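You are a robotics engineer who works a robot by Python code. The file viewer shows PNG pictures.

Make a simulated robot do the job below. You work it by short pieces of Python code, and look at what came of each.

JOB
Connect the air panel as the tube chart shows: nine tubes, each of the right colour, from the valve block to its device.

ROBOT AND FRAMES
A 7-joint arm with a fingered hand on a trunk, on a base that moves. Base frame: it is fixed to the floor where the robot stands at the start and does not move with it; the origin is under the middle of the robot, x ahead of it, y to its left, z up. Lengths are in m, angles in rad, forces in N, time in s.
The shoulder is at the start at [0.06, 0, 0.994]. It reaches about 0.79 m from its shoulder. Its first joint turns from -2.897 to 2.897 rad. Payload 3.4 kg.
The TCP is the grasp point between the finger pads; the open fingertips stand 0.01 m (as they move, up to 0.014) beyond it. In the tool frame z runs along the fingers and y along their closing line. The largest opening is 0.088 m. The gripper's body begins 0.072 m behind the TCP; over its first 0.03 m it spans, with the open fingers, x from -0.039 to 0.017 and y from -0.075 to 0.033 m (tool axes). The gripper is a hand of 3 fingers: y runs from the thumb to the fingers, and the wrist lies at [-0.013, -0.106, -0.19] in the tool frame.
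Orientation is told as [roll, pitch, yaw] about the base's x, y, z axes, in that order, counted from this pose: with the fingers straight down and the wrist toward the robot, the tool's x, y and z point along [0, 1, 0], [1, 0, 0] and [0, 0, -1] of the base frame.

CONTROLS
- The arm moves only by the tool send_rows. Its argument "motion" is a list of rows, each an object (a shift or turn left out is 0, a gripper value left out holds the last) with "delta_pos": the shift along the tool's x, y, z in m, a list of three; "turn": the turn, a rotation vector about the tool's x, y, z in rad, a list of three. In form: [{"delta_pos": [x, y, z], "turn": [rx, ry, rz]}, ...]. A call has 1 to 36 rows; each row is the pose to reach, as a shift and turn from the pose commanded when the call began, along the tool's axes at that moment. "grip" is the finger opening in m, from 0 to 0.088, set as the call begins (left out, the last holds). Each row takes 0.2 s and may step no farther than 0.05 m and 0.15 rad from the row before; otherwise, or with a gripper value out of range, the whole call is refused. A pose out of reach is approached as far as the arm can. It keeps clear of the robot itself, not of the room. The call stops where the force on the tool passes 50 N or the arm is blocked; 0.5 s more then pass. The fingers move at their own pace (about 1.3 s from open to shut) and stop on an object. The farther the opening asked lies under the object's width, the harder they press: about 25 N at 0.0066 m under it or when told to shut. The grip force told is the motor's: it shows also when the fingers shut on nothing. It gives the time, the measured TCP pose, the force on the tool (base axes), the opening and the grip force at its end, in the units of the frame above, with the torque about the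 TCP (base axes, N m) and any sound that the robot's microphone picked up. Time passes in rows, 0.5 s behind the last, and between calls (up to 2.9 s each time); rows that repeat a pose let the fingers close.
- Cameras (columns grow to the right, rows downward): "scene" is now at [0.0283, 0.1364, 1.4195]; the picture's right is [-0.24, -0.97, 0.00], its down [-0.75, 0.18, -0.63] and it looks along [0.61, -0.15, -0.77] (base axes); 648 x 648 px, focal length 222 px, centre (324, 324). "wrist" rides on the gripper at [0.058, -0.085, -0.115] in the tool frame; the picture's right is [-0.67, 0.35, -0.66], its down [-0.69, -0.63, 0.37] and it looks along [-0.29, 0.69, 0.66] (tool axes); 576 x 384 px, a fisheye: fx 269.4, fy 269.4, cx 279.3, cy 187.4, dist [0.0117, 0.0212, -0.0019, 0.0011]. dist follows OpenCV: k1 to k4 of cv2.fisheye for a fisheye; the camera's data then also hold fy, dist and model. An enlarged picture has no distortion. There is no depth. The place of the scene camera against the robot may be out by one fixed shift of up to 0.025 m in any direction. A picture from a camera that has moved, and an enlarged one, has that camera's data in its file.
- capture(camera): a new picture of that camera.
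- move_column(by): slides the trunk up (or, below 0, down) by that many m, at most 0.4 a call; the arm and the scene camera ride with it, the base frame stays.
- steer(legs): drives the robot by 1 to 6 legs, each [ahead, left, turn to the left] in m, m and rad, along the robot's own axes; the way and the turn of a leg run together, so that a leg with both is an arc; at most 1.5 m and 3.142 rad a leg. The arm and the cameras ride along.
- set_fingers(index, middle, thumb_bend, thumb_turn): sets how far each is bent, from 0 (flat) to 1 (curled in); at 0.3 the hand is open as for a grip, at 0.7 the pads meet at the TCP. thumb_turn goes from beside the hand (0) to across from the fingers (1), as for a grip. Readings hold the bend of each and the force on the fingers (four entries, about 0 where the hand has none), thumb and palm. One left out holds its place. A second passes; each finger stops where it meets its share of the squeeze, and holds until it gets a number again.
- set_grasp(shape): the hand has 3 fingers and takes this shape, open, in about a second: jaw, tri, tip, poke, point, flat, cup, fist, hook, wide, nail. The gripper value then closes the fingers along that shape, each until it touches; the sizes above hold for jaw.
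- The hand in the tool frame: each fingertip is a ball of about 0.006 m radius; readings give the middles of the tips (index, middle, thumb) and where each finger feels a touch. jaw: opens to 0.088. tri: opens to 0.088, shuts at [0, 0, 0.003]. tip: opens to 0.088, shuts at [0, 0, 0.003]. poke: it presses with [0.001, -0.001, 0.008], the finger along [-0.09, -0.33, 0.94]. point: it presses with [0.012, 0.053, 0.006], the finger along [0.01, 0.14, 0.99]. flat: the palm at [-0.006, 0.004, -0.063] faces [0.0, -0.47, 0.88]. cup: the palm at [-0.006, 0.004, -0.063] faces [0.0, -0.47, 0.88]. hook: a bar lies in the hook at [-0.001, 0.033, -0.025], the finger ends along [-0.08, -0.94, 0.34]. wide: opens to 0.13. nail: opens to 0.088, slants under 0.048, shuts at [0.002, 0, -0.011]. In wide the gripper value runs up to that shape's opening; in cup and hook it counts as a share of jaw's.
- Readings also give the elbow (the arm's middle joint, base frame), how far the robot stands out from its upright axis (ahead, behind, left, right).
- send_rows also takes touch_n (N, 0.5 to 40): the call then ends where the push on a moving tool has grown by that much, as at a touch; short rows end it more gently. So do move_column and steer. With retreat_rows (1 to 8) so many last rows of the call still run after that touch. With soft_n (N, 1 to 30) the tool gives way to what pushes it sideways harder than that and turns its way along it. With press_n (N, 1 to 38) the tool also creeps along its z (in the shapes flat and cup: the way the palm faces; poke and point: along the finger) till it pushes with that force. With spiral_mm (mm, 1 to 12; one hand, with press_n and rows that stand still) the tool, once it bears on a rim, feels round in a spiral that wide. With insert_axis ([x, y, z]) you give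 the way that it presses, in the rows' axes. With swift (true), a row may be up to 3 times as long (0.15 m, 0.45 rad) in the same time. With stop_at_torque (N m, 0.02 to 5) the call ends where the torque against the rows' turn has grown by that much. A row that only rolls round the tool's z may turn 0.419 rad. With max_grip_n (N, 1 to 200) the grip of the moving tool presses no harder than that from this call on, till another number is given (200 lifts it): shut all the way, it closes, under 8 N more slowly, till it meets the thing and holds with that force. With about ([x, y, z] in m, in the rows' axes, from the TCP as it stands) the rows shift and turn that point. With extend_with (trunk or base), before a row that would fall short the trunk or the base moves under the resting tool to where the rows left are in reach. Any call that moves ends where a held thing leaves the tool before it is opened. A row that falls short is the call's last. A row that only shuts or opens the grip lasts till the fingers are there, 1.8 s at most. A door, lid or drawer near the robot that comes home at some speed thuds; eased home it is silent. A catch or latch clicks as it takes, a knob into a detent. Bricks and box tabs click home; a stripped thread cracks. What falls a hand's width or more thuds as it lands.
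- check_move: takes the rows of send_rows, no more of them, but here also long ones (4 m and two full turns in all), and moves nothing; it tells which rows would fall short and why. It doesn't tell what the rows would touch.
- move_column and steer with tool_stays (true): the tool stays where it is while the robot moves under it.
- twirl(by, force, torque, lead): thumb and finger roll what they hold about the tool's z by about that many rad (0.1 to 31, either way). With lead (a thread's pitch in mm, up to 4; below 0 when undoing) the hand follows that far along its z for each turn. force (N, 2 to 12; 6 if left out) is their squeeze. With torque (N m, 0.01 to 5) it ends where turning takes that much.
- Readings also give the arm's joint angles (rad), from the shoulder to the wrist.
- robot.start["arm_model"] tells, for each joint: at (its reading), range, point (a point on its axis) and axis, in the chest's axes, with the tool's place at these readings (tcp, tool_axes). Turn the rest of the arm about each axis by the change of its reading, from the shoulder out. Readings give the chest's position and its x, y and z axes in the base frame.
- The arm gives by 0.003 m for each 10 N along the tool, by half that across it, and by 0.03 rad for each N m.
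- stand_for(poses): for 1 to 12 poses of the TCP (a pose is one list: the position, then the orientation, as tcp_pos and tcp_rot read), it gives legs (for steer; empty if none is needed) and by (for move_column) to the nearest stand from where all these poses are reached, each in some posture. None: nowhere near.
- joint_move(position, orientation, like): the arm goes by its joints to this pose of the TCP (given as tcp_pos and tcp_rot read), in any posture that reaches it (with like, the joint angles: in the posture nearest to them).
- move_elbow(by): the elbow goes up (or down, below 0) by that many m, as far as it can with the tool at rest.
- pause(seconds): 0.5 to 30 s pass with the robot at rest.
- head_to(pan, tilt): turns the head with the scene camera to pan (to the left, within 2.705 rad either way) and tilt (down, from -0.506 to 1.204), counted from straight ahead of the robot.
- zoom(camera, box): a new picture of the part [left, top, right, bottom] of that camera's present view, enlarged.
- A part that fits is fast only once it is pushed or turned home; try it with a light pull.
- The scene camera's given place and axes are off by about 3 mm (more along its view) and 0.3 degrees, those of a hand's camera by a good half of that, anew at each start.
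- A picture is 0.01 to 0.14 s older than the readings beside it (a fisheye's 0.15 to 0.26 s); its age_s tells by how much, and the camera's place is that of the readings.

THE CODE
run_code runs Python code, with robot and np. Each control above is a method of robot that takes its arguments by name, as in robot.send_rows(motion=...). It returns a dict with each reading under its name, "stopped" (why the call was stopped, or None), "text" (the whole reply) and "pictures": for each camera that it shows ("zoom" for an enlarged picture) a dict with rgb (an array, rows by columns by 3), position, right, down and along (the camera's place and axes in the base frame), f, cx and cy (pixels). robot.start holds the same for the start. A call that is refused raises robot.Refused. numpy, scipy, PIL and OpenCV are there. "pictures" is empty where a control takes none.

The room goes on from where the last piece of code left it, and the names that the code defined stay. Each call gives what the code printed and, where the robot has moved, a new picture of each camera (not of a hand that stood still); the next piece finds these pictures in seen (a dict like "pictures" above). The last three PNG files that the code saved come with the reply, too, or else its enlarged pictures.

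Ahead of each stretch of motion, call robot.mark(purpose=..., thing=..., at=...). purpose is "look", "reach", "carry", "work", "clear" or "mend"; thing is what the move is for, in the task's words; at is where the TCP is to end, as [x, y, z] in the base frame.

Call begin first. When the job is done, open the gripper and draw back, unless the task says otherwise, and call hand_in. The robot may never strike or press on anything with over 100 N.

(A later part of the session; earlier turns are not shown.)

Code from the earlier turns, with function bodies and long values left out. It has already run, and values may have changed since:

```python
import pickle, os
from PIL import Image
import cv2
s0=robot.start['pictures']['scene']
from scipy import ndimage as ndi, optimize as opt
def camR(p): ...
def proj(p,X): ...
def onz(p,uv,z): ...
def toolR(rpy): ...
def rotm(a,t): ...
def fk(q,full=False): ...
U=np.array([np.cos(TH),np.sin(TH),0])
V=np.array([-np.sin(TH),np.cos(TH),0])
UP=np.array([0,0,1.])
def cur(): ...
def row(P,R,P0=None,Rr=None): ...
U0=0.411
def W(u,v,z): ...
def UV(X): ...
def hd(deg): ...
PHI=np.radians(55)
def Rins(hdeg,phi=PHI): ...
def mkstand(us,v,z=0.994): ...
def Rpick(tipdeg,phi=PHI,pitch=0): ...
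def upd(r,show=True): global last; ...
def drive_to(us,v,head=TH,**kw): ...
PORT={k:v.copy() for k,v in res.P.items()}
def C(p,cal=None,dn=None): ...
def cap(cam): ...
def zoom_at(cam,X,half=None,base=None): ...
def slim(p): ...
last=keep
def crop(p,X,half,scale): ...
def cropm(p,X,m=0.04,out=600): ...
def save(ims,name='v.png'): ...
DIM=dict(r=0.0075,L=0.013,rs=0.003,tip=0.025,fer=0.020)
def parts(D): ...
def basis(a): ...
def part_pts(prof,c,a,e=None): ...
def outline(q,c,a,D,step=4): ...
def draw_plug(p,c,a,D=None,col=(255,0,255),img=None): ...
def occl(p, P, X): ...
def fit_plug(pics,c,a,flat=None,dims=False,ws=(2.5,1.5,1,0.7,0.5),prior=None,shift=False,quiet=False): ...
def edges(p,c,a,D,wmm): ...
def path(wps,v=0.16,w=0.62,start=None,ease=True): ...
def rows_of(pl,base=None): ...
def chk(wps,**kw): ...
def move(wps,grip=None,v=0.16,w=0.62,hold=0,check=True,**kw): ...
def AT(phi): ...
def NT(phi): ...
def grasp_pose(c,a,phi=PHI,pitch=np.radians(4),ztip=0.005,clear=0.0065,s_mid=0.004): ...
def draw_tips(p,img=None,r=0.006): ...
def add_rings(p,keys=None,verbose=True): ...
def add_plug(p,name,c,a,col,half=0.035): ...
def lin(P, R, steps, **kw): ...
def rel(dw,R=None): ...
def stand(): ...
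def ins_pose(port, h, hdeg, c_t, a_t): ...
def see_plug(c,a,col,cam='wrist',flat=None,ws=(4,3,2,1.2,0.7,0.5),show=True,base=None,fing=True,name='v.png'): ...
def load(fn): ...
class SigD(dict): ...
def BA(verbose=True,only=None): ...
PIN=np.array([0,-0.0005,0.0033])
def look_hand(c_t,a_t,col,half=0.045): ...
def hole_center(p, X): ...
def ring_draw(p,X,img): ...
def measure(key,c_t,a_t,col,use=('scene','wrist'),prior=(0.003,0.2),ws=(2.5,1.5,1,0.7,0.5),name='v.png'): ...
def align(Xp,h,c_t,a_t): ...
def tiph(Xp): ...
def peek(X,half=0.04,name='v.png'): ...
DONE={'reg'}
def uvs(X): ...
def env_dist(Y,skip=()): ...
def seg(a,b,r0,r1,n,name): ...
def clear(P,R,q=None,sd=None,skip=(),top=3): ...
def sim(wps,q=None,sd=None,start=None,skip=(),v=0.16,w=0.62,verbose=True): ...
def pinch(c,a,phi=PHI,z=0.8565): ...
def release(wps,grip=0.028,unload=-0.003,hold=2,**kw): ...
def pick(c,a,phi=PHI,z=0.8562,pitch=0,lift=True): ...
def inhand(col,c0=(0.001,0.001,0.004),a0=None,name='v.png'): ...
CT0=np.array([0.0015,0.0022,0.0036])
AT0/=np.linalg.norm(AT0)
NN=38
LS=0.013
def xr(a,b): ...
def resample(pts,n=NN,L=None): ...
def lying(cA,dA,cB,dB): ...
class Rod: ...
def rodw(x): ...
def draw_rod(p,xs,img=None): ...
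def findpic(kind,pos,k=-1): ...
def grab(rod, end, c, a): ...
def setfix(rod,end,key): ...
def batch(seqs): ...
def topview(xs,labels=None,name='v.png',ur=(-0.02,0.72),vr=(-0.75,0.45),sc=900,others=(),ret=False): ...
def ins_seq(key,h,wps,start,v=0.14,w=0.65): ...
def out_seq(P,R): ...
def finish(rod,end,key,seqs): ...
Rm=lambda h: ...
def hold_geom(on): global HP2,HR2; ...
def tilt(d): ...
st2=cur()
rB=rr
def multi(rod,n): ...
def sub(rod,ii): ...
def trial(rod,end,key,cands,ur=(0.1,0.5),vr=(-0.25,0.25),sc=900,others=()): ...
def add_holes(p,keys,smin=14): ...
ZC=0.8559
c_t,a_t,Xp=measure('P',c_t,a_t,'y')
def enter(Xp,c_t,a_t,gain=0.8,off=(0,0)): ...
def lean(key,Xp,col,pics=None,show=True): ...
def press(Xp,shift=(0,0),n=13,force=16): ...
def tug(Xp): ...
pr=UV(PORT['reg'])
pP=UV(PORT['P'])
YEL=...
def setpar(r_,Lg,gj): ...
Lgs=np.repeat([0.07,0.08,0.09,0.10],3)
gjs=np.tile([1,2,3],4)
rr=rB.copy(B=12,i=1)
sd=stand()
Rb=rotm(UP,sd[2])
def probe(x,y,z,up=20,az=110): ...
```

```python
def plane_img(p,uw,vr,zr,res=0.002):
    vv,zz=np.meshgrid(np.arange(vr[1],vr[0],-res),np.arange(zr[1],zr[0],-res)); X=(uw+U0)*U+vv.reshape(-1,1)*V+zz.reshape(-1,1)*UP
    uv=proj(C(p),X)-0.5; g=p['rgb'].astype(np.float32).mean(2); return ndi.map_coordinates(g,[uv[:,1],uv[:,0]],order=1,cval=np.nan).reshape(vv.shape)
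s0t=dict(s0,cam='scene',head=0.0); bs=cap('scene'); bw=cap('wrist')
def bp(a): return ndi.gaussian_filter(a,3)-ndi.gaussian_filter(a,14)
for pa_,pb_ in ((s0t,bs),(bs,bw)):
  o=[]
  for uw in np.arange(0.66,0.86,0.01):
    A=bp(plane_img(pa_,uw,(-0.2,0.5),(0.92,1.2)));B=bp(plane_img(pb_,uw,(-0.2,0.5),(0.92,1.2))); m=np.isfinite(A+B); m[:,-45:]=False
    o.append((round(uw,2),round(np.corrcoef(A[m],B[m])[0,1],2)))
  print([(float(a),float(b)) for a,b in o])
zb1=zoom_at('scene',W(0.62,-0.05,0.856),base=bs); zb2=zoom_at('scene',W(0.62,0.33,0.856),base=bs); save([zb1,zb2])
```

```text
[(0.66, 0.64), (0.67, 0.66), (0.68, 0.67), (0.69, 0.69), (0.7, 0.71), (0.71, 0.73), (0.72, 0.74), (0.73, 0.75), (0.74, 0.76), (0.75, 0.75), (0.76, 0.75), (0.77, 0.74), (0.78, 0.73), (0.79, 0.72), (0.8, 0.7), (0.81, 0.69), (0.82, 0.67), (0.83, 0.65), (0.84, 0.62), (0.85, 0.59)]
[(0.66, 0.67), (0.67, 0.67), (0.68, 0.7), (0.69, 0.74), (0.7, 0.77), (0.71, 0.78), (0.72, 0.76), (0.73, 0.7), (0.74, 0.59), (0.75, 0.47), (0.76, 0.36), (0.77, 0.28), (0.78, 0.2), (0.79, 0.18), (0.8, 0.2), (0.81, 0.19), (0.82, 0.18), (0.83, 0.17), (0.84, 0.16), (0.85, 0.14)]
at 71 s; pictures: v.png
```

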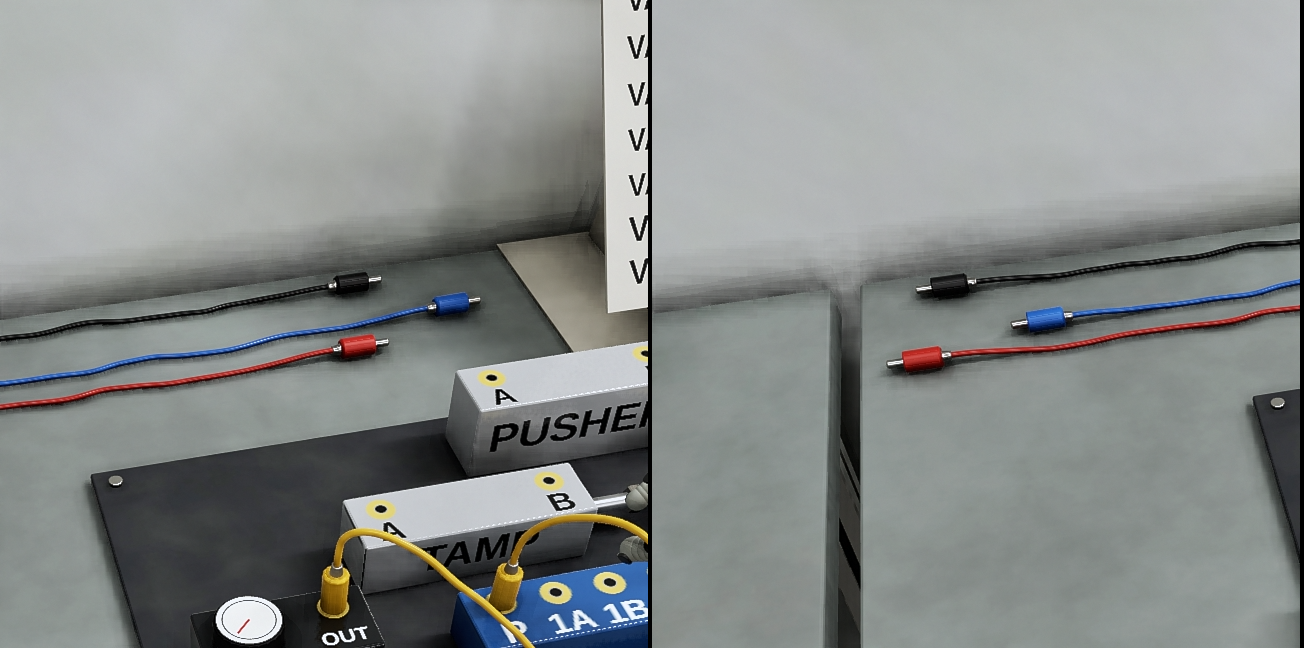

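```python
_edges0=edges
def edges(p,c,a,D,wmm):
    if p.get('col')=='k' and '_labk' not in p:
        q=C(p); ppm=np.linalg.norm(proj(q,c+0.001*camR(q)[:,0])-proj(q,c))
        lab=cv2.GaussianBlur(cv2.cvtColor(p['rgb'].astype(np.float32)/255,cv2.COLOR_RGB2Lab),(0,0),max(0.6,ppm*0.12))
        k=int(3.2*ppm)|1; L=cv2.morphologyEx(lab[...,0],cv2.MORPH_OPEN,cv2.getStructuringElement(cv2.MORPH_ELLIPSE,(k,k)))
        lab[...,0]=20*np.log(L+8); p['_lab']=lab; p['_labk']=1
    return _edges0(p,c,a,D,wmm)
def colmap(rgb,col):
    lab=cv2.cvtColor(rgb.astype(np.float32)/255,cv2.COLOR_RGB2Lab)
    if col=='k': return np.clip((38-lab[...,0])/20,0,1)*(np.hypot(lab[...,1],lab[...,2])<12)
    cv={'y':[0.1,1],'b':[0.2,-1],'r':[0.85,0.5]}[col]; return np.clip((lab[...,1]*cv[0]+lab[...,2]*cv[1]-8)/12,0,1)
def coarse(p,c,deg,col,rng=0.012,arng=30):
    q=C(p); M=colmap(p['rgb'],col); best=(-9,)
    for d in np.arange(deg-arng,deg+arng+1,6):
        a=hd(d); uv=proj(q,part_pts(parts(DIM)['b'],c,a)); c0=proj(q,c); h=cv2.convexHull((uv-c0).astype(np.float32))[:,0]
        ppm=np.linalg.norm(proj(q,c+0.001*camR(q)[:,0])-c0); n=int(np.abs(h).max()+3*ppm); K=np.zeros((2*n+1,2*n+1),np.uint8); cv2.fillConvexPoly(K,np.round(h+n).astype(np.int32),1)
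        Ko=cv2.dilate(K,cv2.getStructuringElement(cv2.MORPH_ELLIPSE,(int(5*ppm)|1,)*2))-K
        s=cv2.filter2D(M.astype(np.float32),-1,(K/K.sum()-Ko/Ko.sum()).astype(np.float32),borderType=cv2.BORDER_CONSTANT)
        yy,xx=np.mgrid[:s.shape[0],:s.shape[1]]; s[np.hypot(xx-c0[0],yy-c0[1])>rng*1000*ppm]=-9
        j=np.unravel_index(s.argmax(),s.shape)
        if s[j]>best[0]: best=(s[j],d,(j[1]+.5,j[0]+.5))
    return onz(q,best[2],c[2]),hd(best[1]),best[0]
PL={}
def find(name,uv0=None,deg=None,cam='scene',base=None,rng=0.015,arng=30,z=None):
    col=name[0]; z=z or ZC
    if uv0 is None: c,a=PL[name]; deg=np.degrees(np.arctan2(a@V,a@U))
    else: c=W(uv0[0],uv0[1],z)
    q=cropm(zoom_at(cam,c,54 if cam=='scene' else 60,base),c,0.045,450); q['col']=col
    c,a,s=coarse(q,c,deg,col,rng,arng); print(name,'%.2f'%s,end=' ')
    c,a=fit_plug([q],c,a,flat=z,ws=(1.5,1,0.7,0.5),prior=(0.004,0.15)); PL[name]=(c,a); return draw_plug(q,c,a)
ims=[find(n,uv,d,base=bs) for n,uv,d in [('b3R',(0.616,-0.153),-91),('b3L',(0.607,0.279),90),('k3R',(0.66,-0.09),-90),('k3L',(0.666,0.346),90),('r2R',(0.579,-0.068),-90),('r2L',(0.58,0.367),90),('b1R',(0.122,-0.08),-80),('b1L',(0.047,0.348),100)]]
Image.fromarray(np.vstack([np.hstack([cv2.resize(i,(330,330)) for i in ims[:4]]),np.hstack([cv2.resize(i,(330,330)) for i in ims[4:]])])).save('v.png')
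```

```text
b3R 0.86 fit c [ 0.6214 -0.1541  0.8559] a [ 0.0143 -0.9999 -0.    ] deg -89.2 n [[('b', 59), ('s', 14), ('f', 1)]] cost 1.9  
b3L 0.90 fit c [0.6099 0.2808 0.8559] a [-0.02    0.9998 -0.    ] deg 91.1 n [[('b', 86), ('s', 34), ('f', 16)]] cost 1.8  
k3R 0.41 fit c [ 0.6601 -0.089   0.8559] a [ 0.0422 -0.9991  0.    ] deg -87.6 n [[('b', 7), ('s', 11), ('f', 9)]] cost 1.3  
k3L 0.47 fit c [0.6685 0.3456 0.8559] a [ 0.0434  0.9991 -0.    ] deg 87.5 n [[('b', 67), ('s', 8), ('f', 2)]] cost 3.0  
r2R 0.89 fit c [ 0.5859 -0.0672  0.8559] a [ 0.0179 -0.9998 -0.    ] deg -89.0 n [[('b', 71), ('s', 28), ('f', 11)]] cost 2.1  
r2L 0.93 fit c [0.585  0.3677 0.8559] a [0.0038 1.     0.    ] deg 89.8 n [[('b', 83), ('s', 32), ('f', 13)]] cost 1.2  
b1R 0.87 fit c [ 0.1224 -0.0798  0.8559] a [ 0.173  -0.9849 -0.    ] deg -80.0 n [[('b', 103), ('s', 34), ('f', 8)]] cost 2.2  
b1L 0.93 fit c [0.0492 0.3496 0.8559] a [-0.1661  0.9861 -0.    ] deg 99.6 n [[('b', 111), ('s', 33), ('f', 13)]] cost 3.7
at 71 s; pictures: v.png
```

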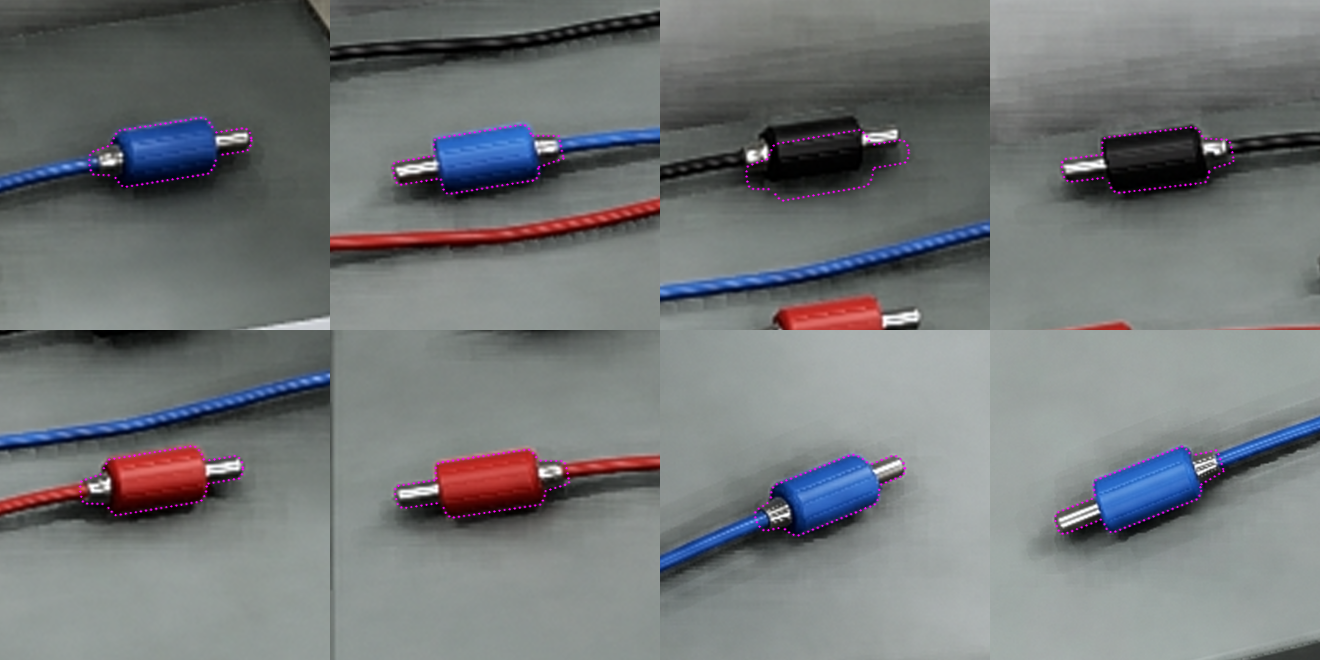

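```python
def colmap(rgb,col):
    lab=cv2.cvtColor(rgb.astype(np.float32)/255,cv2.COLOR_RGB2Lab)
    if col=='k': L=cv2.morphologyEx(lab[...,0],cv2.MORPH_OPEN,np.ones((7,7),np.uint8)); return np.clip((24-L)/14,0,1)*(np.hypot(lab[...,1],lab[...,2])<12)
    cv={'y':[0.1,1],'b':[0.2,-1],'r':[0.85,0.5]}[col]; return np.clip((lab[...,1]*cv[0]+lab[...,2]*cv[1]-8)/12,0,1)
_=find('k3R',(0.666,-0.089),-90,base=bs)
ENS=dict(Lg=np.array([0.088,0.095,0.105]),gj=np.array([2,2.5,1.5]),ty=np.array([0.6,1.5,1.0]),mp=6,mu=0.4)
def degof(a): return float(np.degrees(np.arctan2(a@V,a@U)))
def newrod(nA,nB):
    (cA,aA),(cB,aB)=PL[nA],PL[nB]; r_=Rod(lying(UV(cA),degof(aA),UV(cB),degof(aB)),B=3,**ENS); r_.posts=[UV(PORT[k]) for k in DONE]; return r_
def pick_seq(c,deg,lift=0.032):
    R=Rpick(deg); T=c-R@CT0; return [(T,R)]*2+path([(T+UP*lift,R)],start=(T,R))
def Rmix(deg,f,h=90):
    # plug pointing to deg, tipped down by the share f of 90 degrees
    return rotm(np.cross(UP,hd(deg)),f*np.pi/2)@Rpick(deg)
print(np.abs(Rmix(-90,1)-Rins(90)).max())
def tail(r_,end):
    i,j=([1,2],[0,3]) if end==0 else ([NN-2,NN-3],[NN-1,NN-4]); c=r_.x[:,i].mean(1); d=r_.x[:,j[0]]-r_.x[:,j[1]]; return c,np.degrees(np.arctan2(d[:,1],d[:,0]))
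s_=pick_seq(PL['b3R'][0],-89)
cands={'direct':s_+ins_seq('1A',90,[(W(0.57,-0.15,0.96),Rmix(-90,0.1)),(W(0.40,-0.12,1.0),Rmix(-90,0.6))],s_[-1]),
 'over':s_+ins_seq('1A',90,[(W(0.57,-0.15,0.96),Rmix(-90,0.1)),(W(0.38,-0.17,1.02),Rmix(-110,0.4)),(W(0.27,-0.16,0.99),Rmix(-100,0.8))],s_[-1]),
 'high':s_+ins_seq('1A',90,[(W(0.55,-0.12,1.0),Rmix(-90,0.0)),(W(0.40,0.0,1.2),Rmix(-100,0.2)),(W(0.30,-0.05,1.15),Rmix(-100,0.6))],s_[-1])}
o1=trial(newrod('b3R','b3L'),0,'1A',cands,ur=(0.1,0.72),vr=(-0.3,0.45),sc=600,others=[YEL]); print(tail(o1,1))
```

```text
k3R 0.45 fit c [ 0.6674 -0.0885  0.8559] a [ 0.0071 -1.     -0.    ] deg -89.6 n [[('b', 64), ('s', 2), ('f', 3)]] cost 1.5  
1.1102230246251565e-16
(array([[0.5571, 0.1704, 0.8553],
       [0.5531, 0.1709, 0.8553],
       [0.5483, 0.1724, 0.8553],
       [0.5316, 0.107 , 0.8553],
       [0.5358, 0.1109, 0.8553],
       [0.5241, 0.1142, 0.8554],
       [0.4934, 0.143 , 0.8616],
       [0.4937, 0.1448, 0.8617],
       [0.4932, 0.1472, 0.8619]]), array([39.7473, 38.5057, 36.7968, 42.2136, 17.5013,  7.6081, 27.1854, 13.1919, 10.3749]))
at 71 s; pictures: v.png
```

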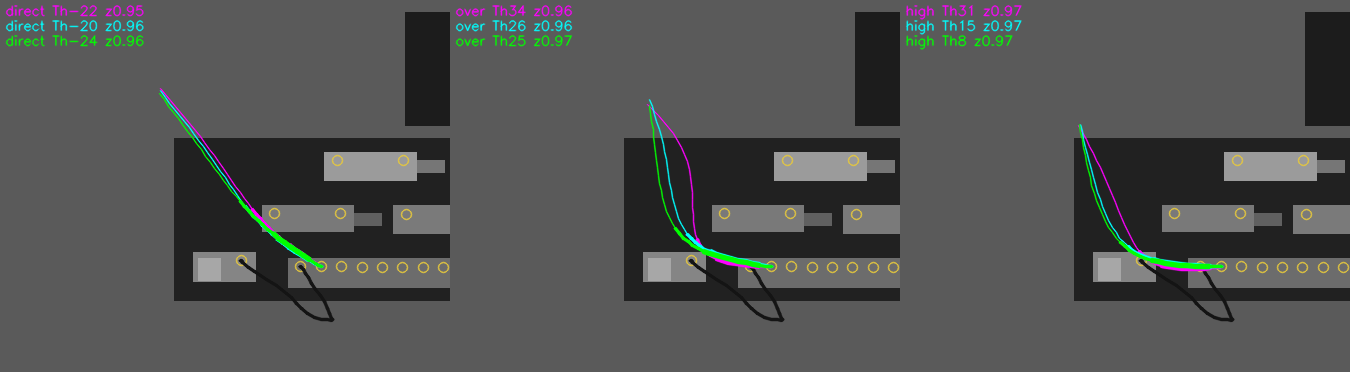

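```python
def trial2(rod,end,key,cfun,**kw):
    cs,ds=tail(rod,end); n=rod.B; names=None; seqs={}
    for i in range(n):
        s_=pick_seq(rodw(cs[i]),ds[i]); cc=cfun(cs[i],ds[i],s_[-1])
        for k,v_ in cc.items(): seqs.setdefault(k,[]).append(s_+v_)
    r_=multi(rod,len(seqs)); finish(r_,end,key,[s for k in seqs for s in seqs[k]]); ims=[]
    kw=dict(dict(ur=(0.1,0.72),vr=(-0.3,0.35),sc=680,others=[YEL]),**kw)
    for i,k in enumerate(seqs): ims.append(topview(r_.x[i*n:(i+1)*n],['%s Th%d'%(k,t) for t in np.degrees(r_.Th[i*n:(i+1)*n])],ret=True,**kw))
    while len(ims)%3 and len(ims)>3: ims.append(0*ims[0])
    Image.fromarray(np.vstack([np.hstack(ims[i:i+3]) for i in range(0,len(ims),3)])).save('v.png'); return r_
def cf(c,d,s):
    return {'direct':ins_seq('pA',90,[(W(0.55,0.08,0.97),Rmix(-20,0.1)),(W(0.50,-0.05,0.99),Rmix(-80,0.5))],s),
     'late roll':ins_seq('pA',90,[(W(0.55,0.08,0.96),Rmix(-20,0.0)),(W(0.50,-0.08,0.98),Rmix(-90,0.15))],s),
     'h60':ins_seq('pA',60,[(W(0.55,0.08,0.96),Rmix(-20,0.0)),(W(0.50,-0.08,0.98),Rmix(-100,0.15))],s),
     'h120':ins_seq('pA',120,[(W(0.55,0.08,0.96),Rmix(-10,0.0)),(W(0.50,-0.08,0.98),Rmix(-60,0.15))],s),
     'early roll':ins_seq('pA',90,[(W(0.55,0.08,0.99),Rmix(-10,0.5)),(W(0.52,-0.1,0.99),Rmix(-70,1))],s),
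     'h30':ins_seq('pA',30,[(W(0.55,0.08,0.96),Rmix(-20,0.0)),(W(0.50,-0.08,0.98),Rmix(-110,0.15))],s)}
o2=trial2(sub(o1,[0,1,2]),1,'pA',cf)
print([np.round([np.min(np.hypot(*(x[:,:2]-UV(PORT[k])[:2]).T)) for k in('tA','tB')],3) for x in o2.x])
```

```text
[array([0.04, 0.09]), array([0.007, 0.09 ]), array([0.096, 0.015]), array([0.04, 0.09]), array([0.007, 0.09 ]), array([0.096, 0.015]), array([0.037, 0.09 ]), array([0.008, 0.09 ]), array([0.087, 0.022]), array([0.039, 0.09 ]), array([0.01 , 0.089]), array([0.105, 0.008]), array([0.04, 0.09]), array([0.007, 0.09 ]), array([0.096, 0.015]), array([0.032, 0.09 ]), array([0.015, 0.09 ]), array([0.077, 0.031])]
at 71 s; pictures: v.png
```

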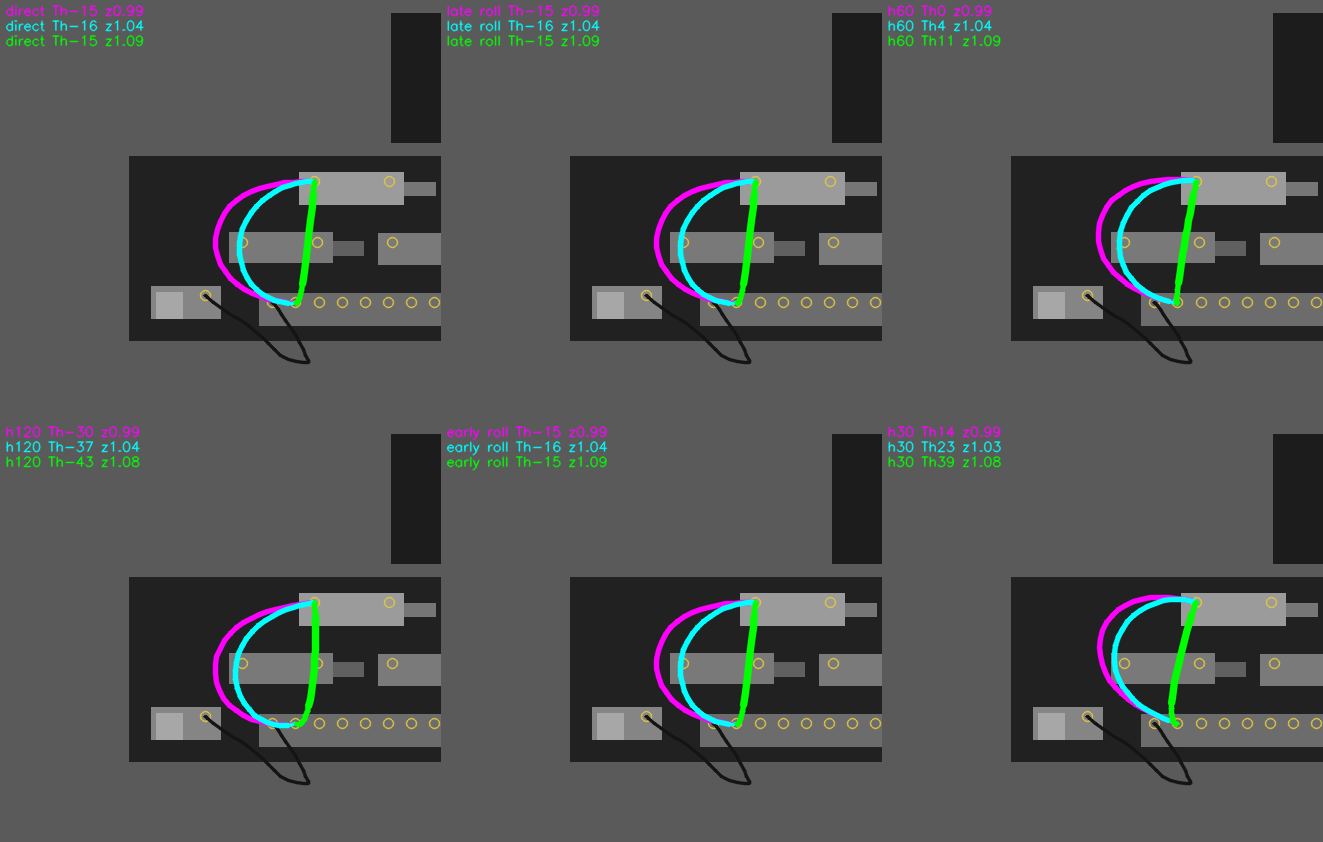

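```python
def pose_at(sd,q):
    p,R=fk(q); Rb=rotm(UP,sd[2]); return Rb@p+np.array([sd[0],sd[1],sd[3]]),Rb@R
def chain(sd,legs,q=None):
    q=np.array(last['joint angles']) if q is None else q
    for name,wps in legs:
        print('%-8s'%name,end=' '); q=sim(wps,q=q,sd=sd,start=pose_at(sd,q))
    return q
def hov(c,deg,h=0.03,pitch=0): R=Rpick(deg,PHI,pitch); return (c-R@PIN+UP*h,R)
IP=lambda k,h=90,z=0.02:ins_pose(PORT[k],z,h,CT0,AT0)
legs=[('b3R',[hov(PL['b3R'][0],-89),hov(PL['b3R'][0],-89,0)]),
 ('1A',[(W(0.57,-0.15,0.96),Rmix(-90,0.1)),(W(0.40,-0.12,1.0),Rmix(-90,0.6)),IP('1A'),IP('1A',z=-0.012)]),
 ('tail',[(W(0.30,-0.12,1.0),Rmix(-90,0.9)),(W(0.45,0.02,1.05),Rmix(-30,0.3)),hov(W(0.555,0.17,ZC),38),hov(W(0.555,0.17,ZC),38,0)]),
 ('pA',[(W(0.55,0.08,0.97),Rmix(-20,0.1)),(W(0.50,-0.05,0.99),Rmix(-80,0.5)),IP('pA'),IP('pA',z=-0.012)]),
 ('k3R',[(W(0.48,-0.15,1.0),Rmix(-90,0.8)),(W(0.60,-0.11,1.0),Rmix(-90,0.2)),hov(PL['k3R'][0],-89,0.03,0.12),hov(PL['k3R'][0],-89,0,0.12)]),
 ('1B',[(W(0.60,-0.12,0.98),Rmix(-90,0.1)),(W(0.40,-0.16,1.05),Rmix(-90,0.6)),IP('1B'),IP('1B',z=-0.012)]),
 ('tail',[(W(0.30,-0.15,1.0),Rmix(-90,0.9)),(W(0.45,0.02,1.08),Rmix(-30,0.3)),hov(W(0.57,0.13,ZC),38),hov(W(0.57,0.13,ZC),38,0)]),
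 ('pB',[(W(0.55,0.05,0.97),Rmix(-20,0.1)),(W(0.48,-0.15,1.03),Rmix(-80,0.5)),IP('pB'),IP('pB',z=-0.012)])]
for us,vs in ((0.04,0.03),(0.02,0.06)):
    print(us,vs); chain(mkstand(us,vs,1.115),legs)
```

```text
0.04 0.03
b3R      sim rows 17 err 0.0000 margin 0.77 maxdq 0.15 q [-0.23  1.15 -0.62  1.35 -0.03  0.05 -0.05] [('mid-chart', 31), ('index-wall', 31), ('palm-chart', 34), ('mid-wall', 38), ('index-chart', 40)]
1A       sim rows 19 err 0.0000 margin 0.29 maxdq 0.30 q [ 1.69  0.81  0.55  2.16  0.68  0.96 -1.41] [('index-valve', 12), ('thumb-valve', 13), ('mid-valve', 15), ('index-wall', 33), ('index-plugP', 39)]
tail     sim rows 29 err 0.0000 margin 0.39 maxdq 0.11 q [ 0.54  1.35  0.93  1.22 -0.07  0.92 -2.55] [('index-valve', 18), ('thumb-valve', 18), ('mid-valve', 20), ('index-plate', 36), ('thumb-plugP', 62)]
pA       sim rows 29 err 0.0000 margin 0.47 maxdq 0.10 q [ 1.18  0.97  0.5   1.61  0.83  0.99 -1.08] [('index-push', 13), ('thumb-push', 13), ('mid-push', 15), ('index-plate', 39), ('thumb-plate', 72)]
k3R      sim rows 19 err 0.0000 margin 0.75 maxdq 0.20 q [-0.41  1.31 -0.79  1.19 -0.07  0.09  0.3 ] [('index-wall', -9), ('mid-wall', -1), ('thumb-push', 18), ('index-push', 18), ('mid-push', 21)]
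1B       sim rows 21 err 0.0001 margin 0.43 maxdq 0.25 q [ 1.4   0.77  0.23  2.03  0.85  1.16 -1.51] [('index-wall', -7), ('mid-wall', 0), ('index-valve', 13), ('thumb-valve', 13), ('mid-valve', 15)]
tail     sim rows 29 err 0.0000 margin 0.29 maxdq 0.12 q [ 0.47  1.3   0.73  1.08  0.17  1.04 -2.71] [('index-valve', 18), ('thumb-valve', 18), ('mid-valve', 20), ('index-plate', 40), ('index-tamp', 65)]
pB       sim rows 29 err 0.0000 margin 0.30 maxdq 0.11 q [ 1.08  1.19  0.27  1.05  0.82  1.35 -0.96] [('index-push', 13), ('thumb-push', 13), ('mid-push', 21), ('index-plate', 42), ('index-chart', 63)]
0.02 0.06
b3R      sim rows 17 err 0.0000 margin 0.77 maxdq 0.14 q [-0.09  1.2  -0.54  1.16 -0.07  0.11 -0.1 ] [('index-wall', 31), ('mid-wall', 38), ('mid-chart', 40), ('palm-wall', 41), ('palm-chart', 41)]
1A       sim rows 19 err 0.0000 margin 0.45 maxdq 0.24 q [ 1.65  0.87  0.56  2.02  0.64  1.   -1.32] [('index-valve', 12), ('thumb-valve', 13), ('mid-valve', 15), ('index-wall', 33), ('index-plugP', 39)]
tail     sim rows 29 err 0.0000 margin 0.43 maxdq 0.12 q [ 0.53  1.41  0.95  1.05 -0.11  1.04 -2.57] [('index-valve', 18), ('thumb-valve', 18), ('mid-valve', 20), ('index-plate', 36), ('thumb-plugP', 62)]
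pA       sim rows 29 err 0.0000 margin 0.45 maxdq 0.11 q [ 1.16  1.07  0.51  1.4   0.74  1.05 -0.97] [('index-push', 13), ('thumb-push', 13), ('mid-push', 15), ('index-plate', 39), ('thumb-plate', 72)]
k3R      sim rows 19 err 0.0000 margin 0.71 maxdq 0.17 q [-0.26  1.35 -0.71  1.01 -0.11  0.14  0.25] [('index-wall', -9), ('mid-wall', -1), ('thumb-push', 18), ('index-push', 18), ('mid-push', 21)]
1B       sim rows 21 err 0.0001 margin 0.59 maxdq 0.21 q [ 1.46  0.86  0.33  1.88  0.76  1.16 -1.38] [('index-wall', -7), ('mid-wall', 0), ('index-valve', 13), ('thumb-valve', 13), ('mid-valve', 15)]
tail     sim rows 29 err 0.0000 margin 0.32 maxdq 0.12 q [ 0.47  1.41  0.79  0.86  0.06  1.18 -2.68] [('index-valve', 18), ('thumb-valve', 18), ('mid-valve', 20), ('index-plate', 40), ('index-tamp', 65)]
pB       sim rows 29 err 0.0000 margin 0.33 maxdq 0.14 q [ 1.05  1.41  0.33  0.62  0.72  1.47 -0.79] [('index-push', 13), ('thumb-push', 13), ('mid-push', 21), ('index-plate', 42), ('index-chart', 63)]
at 71 s; pictures: none, as the robot has not moved
```

```python
THING='blue tube'
robot.mark(purpose='reach',thing=THING,at=[float(x) for x in PL['b3R'][0]])
r=upd(robot.move_column(by=0.12)); print(r['chest position'],r['trunk travel left (down, up)'])
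r=drive_to(0.04,0.03); print(r['text'])
```

```text
t 73.1 stop: None | uvz [ 0.2429 -0.105   1.0868] rot [ 0.899  0.001 -0.414] F [0.3, -0.3, -0.6] T [0.02, -0.02, 0.01] w 0.0295 gf 0.0
   q [ 1.4   0.45  0.64  1.8   1.07  0.77 -0.77] elb [-0.14 -0.02  1.34] 
[0.1491, 0.134, 1.1154] [-0.59, 0.0]
t 75.2 stop: None | uvz [ 0.4679 -0.1943  1.0868] rot [ 0.899  0.001 -0.414] F [0.1, -0.6, 0.3] T [-0.01, -0.01, 0.03] w 0.0294 gf 0.0
   q [ 1.4   0.45  0.64  1.8   1.07  0.78 -0.77] elb [ 0.08 -0.11  1.34] 
base [0.3842, 0.0673, 0.106] [-0.0207  0.0287  1.116 ]
time: 75.2
tcp_pos: [0.8947, -0.0982, 1.0868]
tcp_rot: [0.899, 0.001, -0.414]
contact_force: [0.1, -0.6, 0.3]
wrist_torque: [-0.01, -0.01, 0.03]
gripper_width: 0.0294
grasp_force: 0.0
shape: tip
bend: [0.56, 0.93, 0.56, 1.0]
finger forces: [0.0, 0.0, 0.0, 0.1, 0.0, 0.0]
fingertips: [[-0.0002, 0.0198, 0.0031], [-0.0079, -0.0027, -0.0397], [0.0002, -0.0212, 0.0024]]
joint angles: [1.401, 0.45, 0.641, 1.805, 1.072, 0.775, -0.768]
elbow: [0.5001, -0.0515, 1.3384]
trunk travel left (down, up): [-0.589, 0.001]
robot x, y, heading: [0.3842, 0.0673, 0.106]
stands out: [0.521, 0.279, 0.279, 0.354]
chest position: [0.3849, 0.0707, 1.116]
chest axes: [[0.9942, 0.1079, 0.0003], [-0.1079, 0.9942, 0.0001], [-0.0002, -0.0002, 1.0]]
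head pan, tilt: [-0.241, 0.887]
at 75 s; pictures: scene, wrist
```

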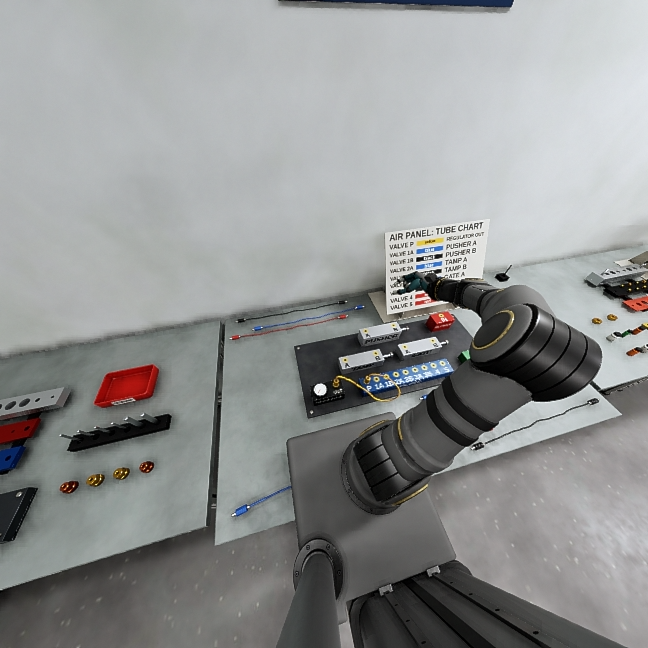

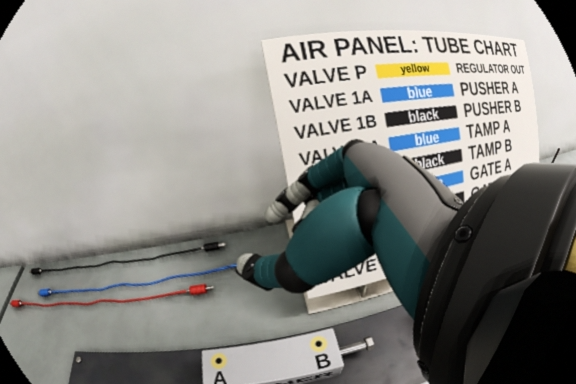

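```python
def stand():
    c=last['chest position']; ax=last['chest axes'][0]; return (c[0],c[1],float(np.arctan2(ax[1],ax[0])),c[2])
def reach(name,via,phi=PHI,pitch=0,h=0.03,go=True,**kw):
    c,a=PL[name]; R=Rpick(degof(a),phi,pitch); P=c-R@PIN+UP*h
    wps=list(via)+[(P,R)]; sim(wps,v=kw.get('v',0.16),w=kw.get('w',0.62))
    if not go: return chk(wps)
    robot.mark(purpose='reach',thing=THING,at=[float(x) for x in P-UP*h])
    r=move(wps,hold=2,**kw)
    if r and not r['stopped']: save([find(name,cam='wrist',rng=0.012,arng=18)])
    return r
r=reach('b3R',[(W(0.54,-0.13,1.02),Rmix(-100,0.5))])
```

```text
sim rows 16 err 0.0001 margin 0.75 maxdq 0.17 q [-0.22  1.06 -0.6   1.37 -0.19  0.09  0.05] [('index-wall', 31), ('mid-wall', 37), ('palm-wall', 41), ('mid-chart', 69), ('palm-chart', 69)]
16 rows: every row is in reach
t 78.8 stop: None | uvz [ 0.6229 -0.151   0.8876] rot [-0.613  0.006  0.121] F [-0.3, 0.1, -0.5] T [-0.02, -0.01, 0.02] w 0.0294 gf 0.0
   q [-0.22  1.07 -0.59  1.35 -0.19  0.11  0.05] elb [0.28 0.06 1.22] {'mean force': [0.25, -0.83, 0.1], "joints allow a turn about the tool's z of": [1.396, -1.047]}
   err mm [ 0.9  1.2 -1. ] rad 0.0065
b3R 0.75 fit c [ 0.6196 -0.152   0.8559] a [ 0.0398 -0.9992 -0.0001] deg -87.7 n [[('b', 92), ('s', 7), ('f', 5)]] cost 6.0
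at 79 s; pictures: scene, wrist, v.png
```

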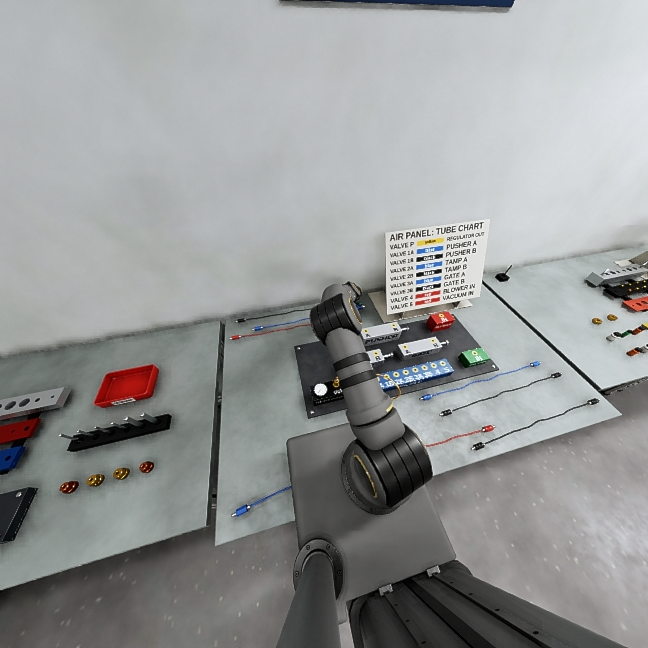

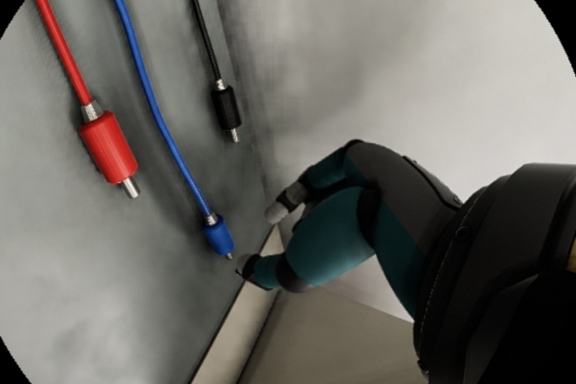

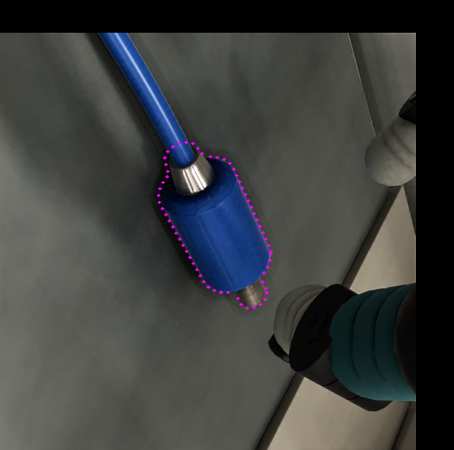

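```python
wA=cap('wrist'); _=find('k3R',cam='wrist',base=wA); _=find('r2R',cam='wrist',base=wA)
fs=sorted(os.listdir('pics')); cn=findpic('wrist',np.array([0.8947,-0.0982,1.0868])+toolR([0.899,0.001,-0.414])@[0.058,-0.085,-0.115]); wB=load(cn[0])
o=[]
for uw in np.arange(0.68,0.78,0.005):
    A=bp(plane_img(wA,uw,(-0.2,0.05),(0.87,1.05),0.001));B=bp(plane_img(wB,uw,(-0.2,0.05),(0.87,1.05),0.001)); m=np.isfinite(A+B); m[:,170:]=False
    o.append((round(float(uw),3),round(float(np.corrcoef(A[m],B[m])[0,1]),2)))
print(o)
DEST=PORT['1A']+UP*0.015
r=pick(*PL['b3R'],z=0.8558)
c_t,a_t=inhand('b')
```

```text
k3R 0.65 fit c [ 0.6641 -0.088   0.8559] a [-0.022  -0.9998  0.    ] deg -91.3 n [[('b', 98), ('s', 0), ('f', 3)]] cost 10.0  
r2R 0.95 fit c [ 0.5849 -0.067   0.8559] a [ 0.005  -1.     -0.0001] deg -89.7 n [[('b', 119), ('s', 23), ('f', 22)]] cost 14.1  
[(0.68, 0.39), (0.685, 0.33), (0.69, 0.24), (0.695, 0.2), (0.7, 0.2), (0.705, 0.2), (0.71, 0.22), (0.715, 0.24), (0.72, 0.23), (0.725, 0.19), (0.73, 0.13), (0.735, 0.07), (0.74, 0.04), (0.745, -0.01), (0.75, -0.06), (0.755, -0.11), (0.76, -0.17), (0.765, -0.23), (0.77, -0.25), (0.775, -0.2)]
t 80.3 stop: None | uvz [ 0.6195 -0.15    0.8596] rot [-0.606 -0.006  0.146] F [-0.3, 0.2, 1.5] T [-0.01, -0.01, 0.01] w 0.0294 gf 0.0
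   q [-0.22  1.13 -0.6   1.36 -0.18  0.03  0.07] elb [0.28 0.06 1.2 ] {'touch': [[0.0032, 0.0216, 0.0098], None, [0.0023, -0.0232, 0.0096]], "joints allow a turn about the tool's z of": [1.396, -1.047]}
[0.7, 0.0, 0.1, 0.0, 0.8, 0.0]
t 81.7 stop: None | uvz [ 0.622  -0.1496  0.8597] rot [-0.607 -0.011  0.147] F [1.0, 0.5, 2.0] T [0.01, -0.01, -0.02] w 0.0112 gf 10.1
   q [-0.22  1.13 -0.6   1.36 -0.18  0.02  0.07] elb [0.29 0.06 1.2 ] {'mean force': [0.83, 0.1, 2.54], 'touch': [[0.0009, 0.0077, 0.0046], None, [0.0, -0.0086, 0.0019]], "joints allow a turn about the tool's z of": [1.396, -1.047]}
[9.6, 0.0, 0.0, 0.0, 6.9, 0.0] [[0.0005, 0.0088, 0.0033], [-0.0069, -0.0033, -0.0419], [0.0002, -0.0125, 0.0023]]
t 83.3 stop: None | uvz [ 0.6201 -0.15    0.8901] rot [-0.606 -0.004  0.147] F [-0.4, 0.3, -0.1] T [0.0, 0.0, -0.01] w 0.0106 gf 4.2
   q [-0.21  1.03 -0.58  1.4  -0.2   0.07  0.03] elb [0.28 0.06 1.22] {'touch': [[0.0009, 0.0063, 0.0033], None, [0.0004, -0.009, 0.002]], "joints allow a turn about the tool's z of": [1.396, -1.047]}
[4.3, 0.1, 0.0, 0.0, 4.3, 0.1] [[0.0005, 0.0088, 0.0033], [-0.0072, -0.0022, -0.0481], [0.001, -0.0141, 0.0024]]
in hand [ 0.0007 -0.0013  0.0049] [-0.7917  0.057   0.6082] n 0.0044 s 0.0022 phi 52.5
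at 83 s; pictures: scene, wrist, v.png
```

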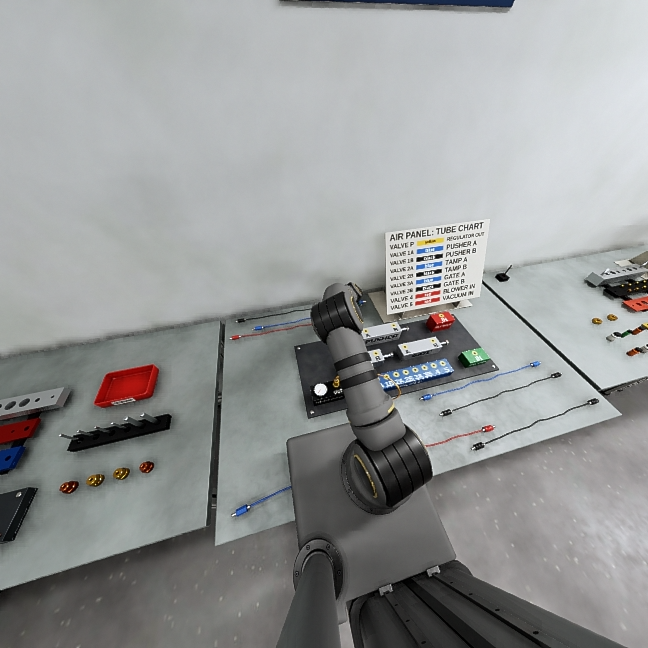

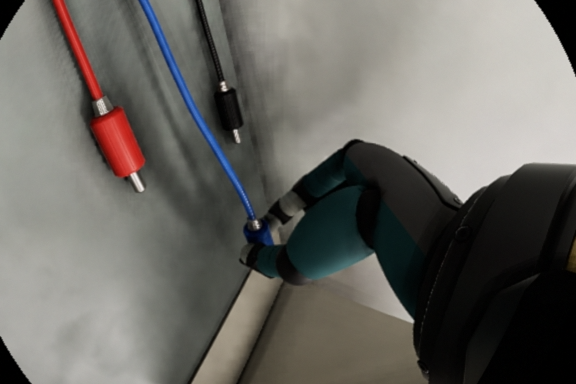

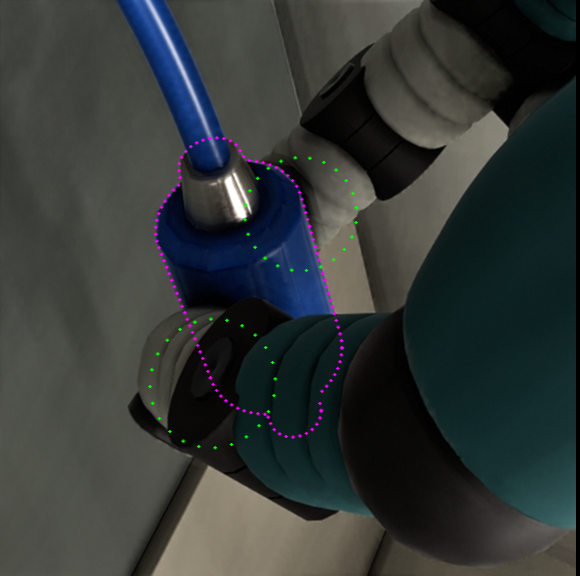

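```python
def carry(key,via,col,h=90,z=0.020,v=0.14,w=0.62,go=True,**kw):
    global c_t,a_t,Xp
    ct=0.5*(c_t+CT0); ct[1]=c_t[1]; at=AT0*0.5+a_t*0.5; at/=np.linalg.norm(at)
    Ph,Rh=ins_pose(PORT[key],z,h,ct,at); wps=list(via)+[(Ph,Rh)]; sim(wps,v=v,w=w)
    if not go: return chk(wps,v=v,w=w)
    robot.mark(purpose='carry',thing=THING,at=[float(x) for x in Ph-UP*0.032])
    r=move(wps,hold=2,v=v,w=w,**kw)
    if r and not r['stopped']: c_t,a_t,Xp=measure(key,ct,at,col)
    return r
r=carry('1A',[(W(0.57,-0.15,0.96),Rmix(-90,0.1)),(W(0.40,-0.12,1.0),Rmix(-90,0.6))],'b')
```

```text
sim rows 18 err 0.0000 margin 0.34 maxdq 0.30 q [ 1.86  0.75  0.77  2.22  0.57  0.92 -1.25] [('index-wall', 36), ('thumb-plugP', 42), ('mid-wall', 42), ('index-plugP', 43), ('index-valve', 45)]
18 rows: every row is in reach
t 88.4 stop: None | uvz [ 0.2764 -0.0913  0.9382] rot [0.944 0.046 0.11 ] F [0.7, 1.1, 0.3] T [-0.02, 0.03, 0.0] w 0.0116 gf 4.3
   q [ 1.87  0.76  0.79  2.21  0.56  0.92 -1.23] elb [ 0.   -0.17  1.29] {'mean force': [-0.11, 0.0, -0.25], 'touch': [[0.0009, 0.006, 0.003], None, [0.0006, -0.0077, 0.0021]], "joints allow a turn about the tool's z of": [4.014, -2.618]}
   err mm [ 0.1 -2.   1.7] rad 0.0047
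scene ring offset uv mm [-0.3  0.2] score 16.9
wrist ring offset uv mm [-0.9  1.4] score 15.8
fit c [ 0.277  -0.0878  0.9334] a [-0.036  -0.1974 -0.9797] deg -100.3 n [[('b', 38), ('s', 5)], [('b', 27), ('f', 10)]] cost 3.8  [[-0.0002  0.0001 -0.0001]
 [ 0.     -0.      0.    ]]
c_t [-0.0018  0.0008  0.0056] a_t [-0.9097  0.0088  0.4151] phi 65.5 tip-port mm [ 1.8 -8.9 18.9] tilt deg [ -2.1 -11.3]
at 89 s; pictures: scene, wrist, v.png
```

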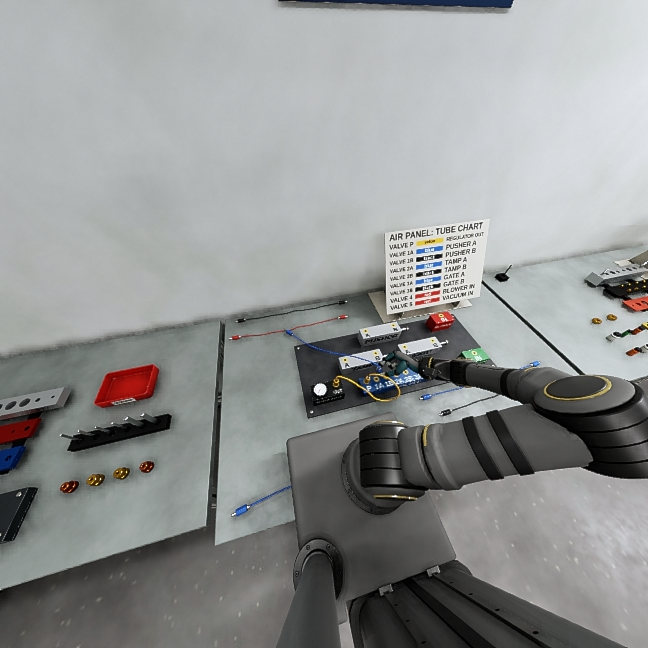

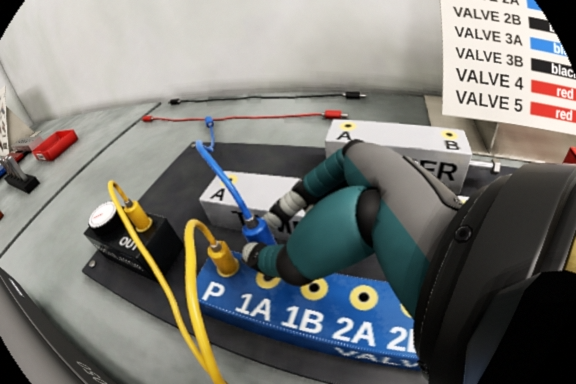

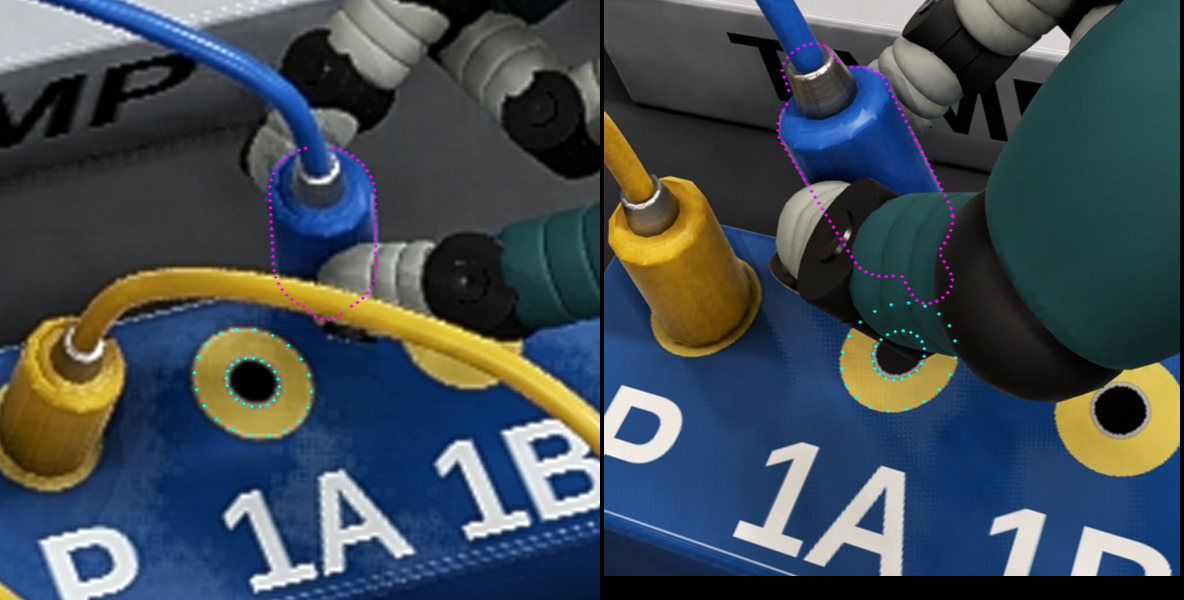

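```python
def realign(key,col,h=0.016,gain=1.0):
    global c_t,a_t,Xp
    P1,R1=align(Xp,h,c_t,a_t); print(clear(P1-UP*(h+0.013),R1))
    r=move([(P1,R1)],v=0.05,w=0.4,hold=2,check=False); c_t,a_t,Xp=measure(key,c_t,a_t,col); return r
r=realign('1A','b')
```

```text
[('mid-valve', np.float64(0.01149916950466238)), ('thumb-valve', np.float64(0.012650030693393663)), ('index-valve', np.float64(0.01347668360111004))]
t 90.6 stop: None | uvz [ 0.2745 -0.0883  0.9316] rot [1.144 0.01  0.113] F [-0.7, 0.5, -0.4] T [-0.02, -0.02, 0.01] w 0.0116 gf 4.1
   q [ 1.85  0.93  0.71  2.11  0.54  1.04 -1.2 ] elb [-0.   -0.2   1.25] {'mean force': [-0.03, 0.58, -0.31], 'touch': [[0.0012, 0.0065, 0.003], None, [0.0, -0.0081, 0.0017]], "joints allow a turn about the tool's z of": [3.491, -1.92]}
   err mm [ 1.  -0.1 -3.4] rad 0.0031
scene ring offset uv mm [-0.4  0.5] score 14.2
wrist ring offset uv mm [-0.7  1.5] score 9.5
fit c [ 0.2742 -0.0841  0.9301] a [-0.0486 -0.0395 -0.998 ] deg -140.9 n [[('b', 29), ('s', 14), ('f', 2)], [('b', 35), ('f', 15)]] cost 6.6  [[-0.0003  0.0002 -0.0002]
 [ 0.     -0.      0.    ]]
c_t [ 0.0004 -0.0002  0.0045] a_t [-0.9252 -0.0388  0.3776] phi 67.8 tip-port mm [-1.4 -1.4 15.1] tilt deg [-2.8 -2.3]
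at 91 s; pictures: scene, wrist, v.png
```

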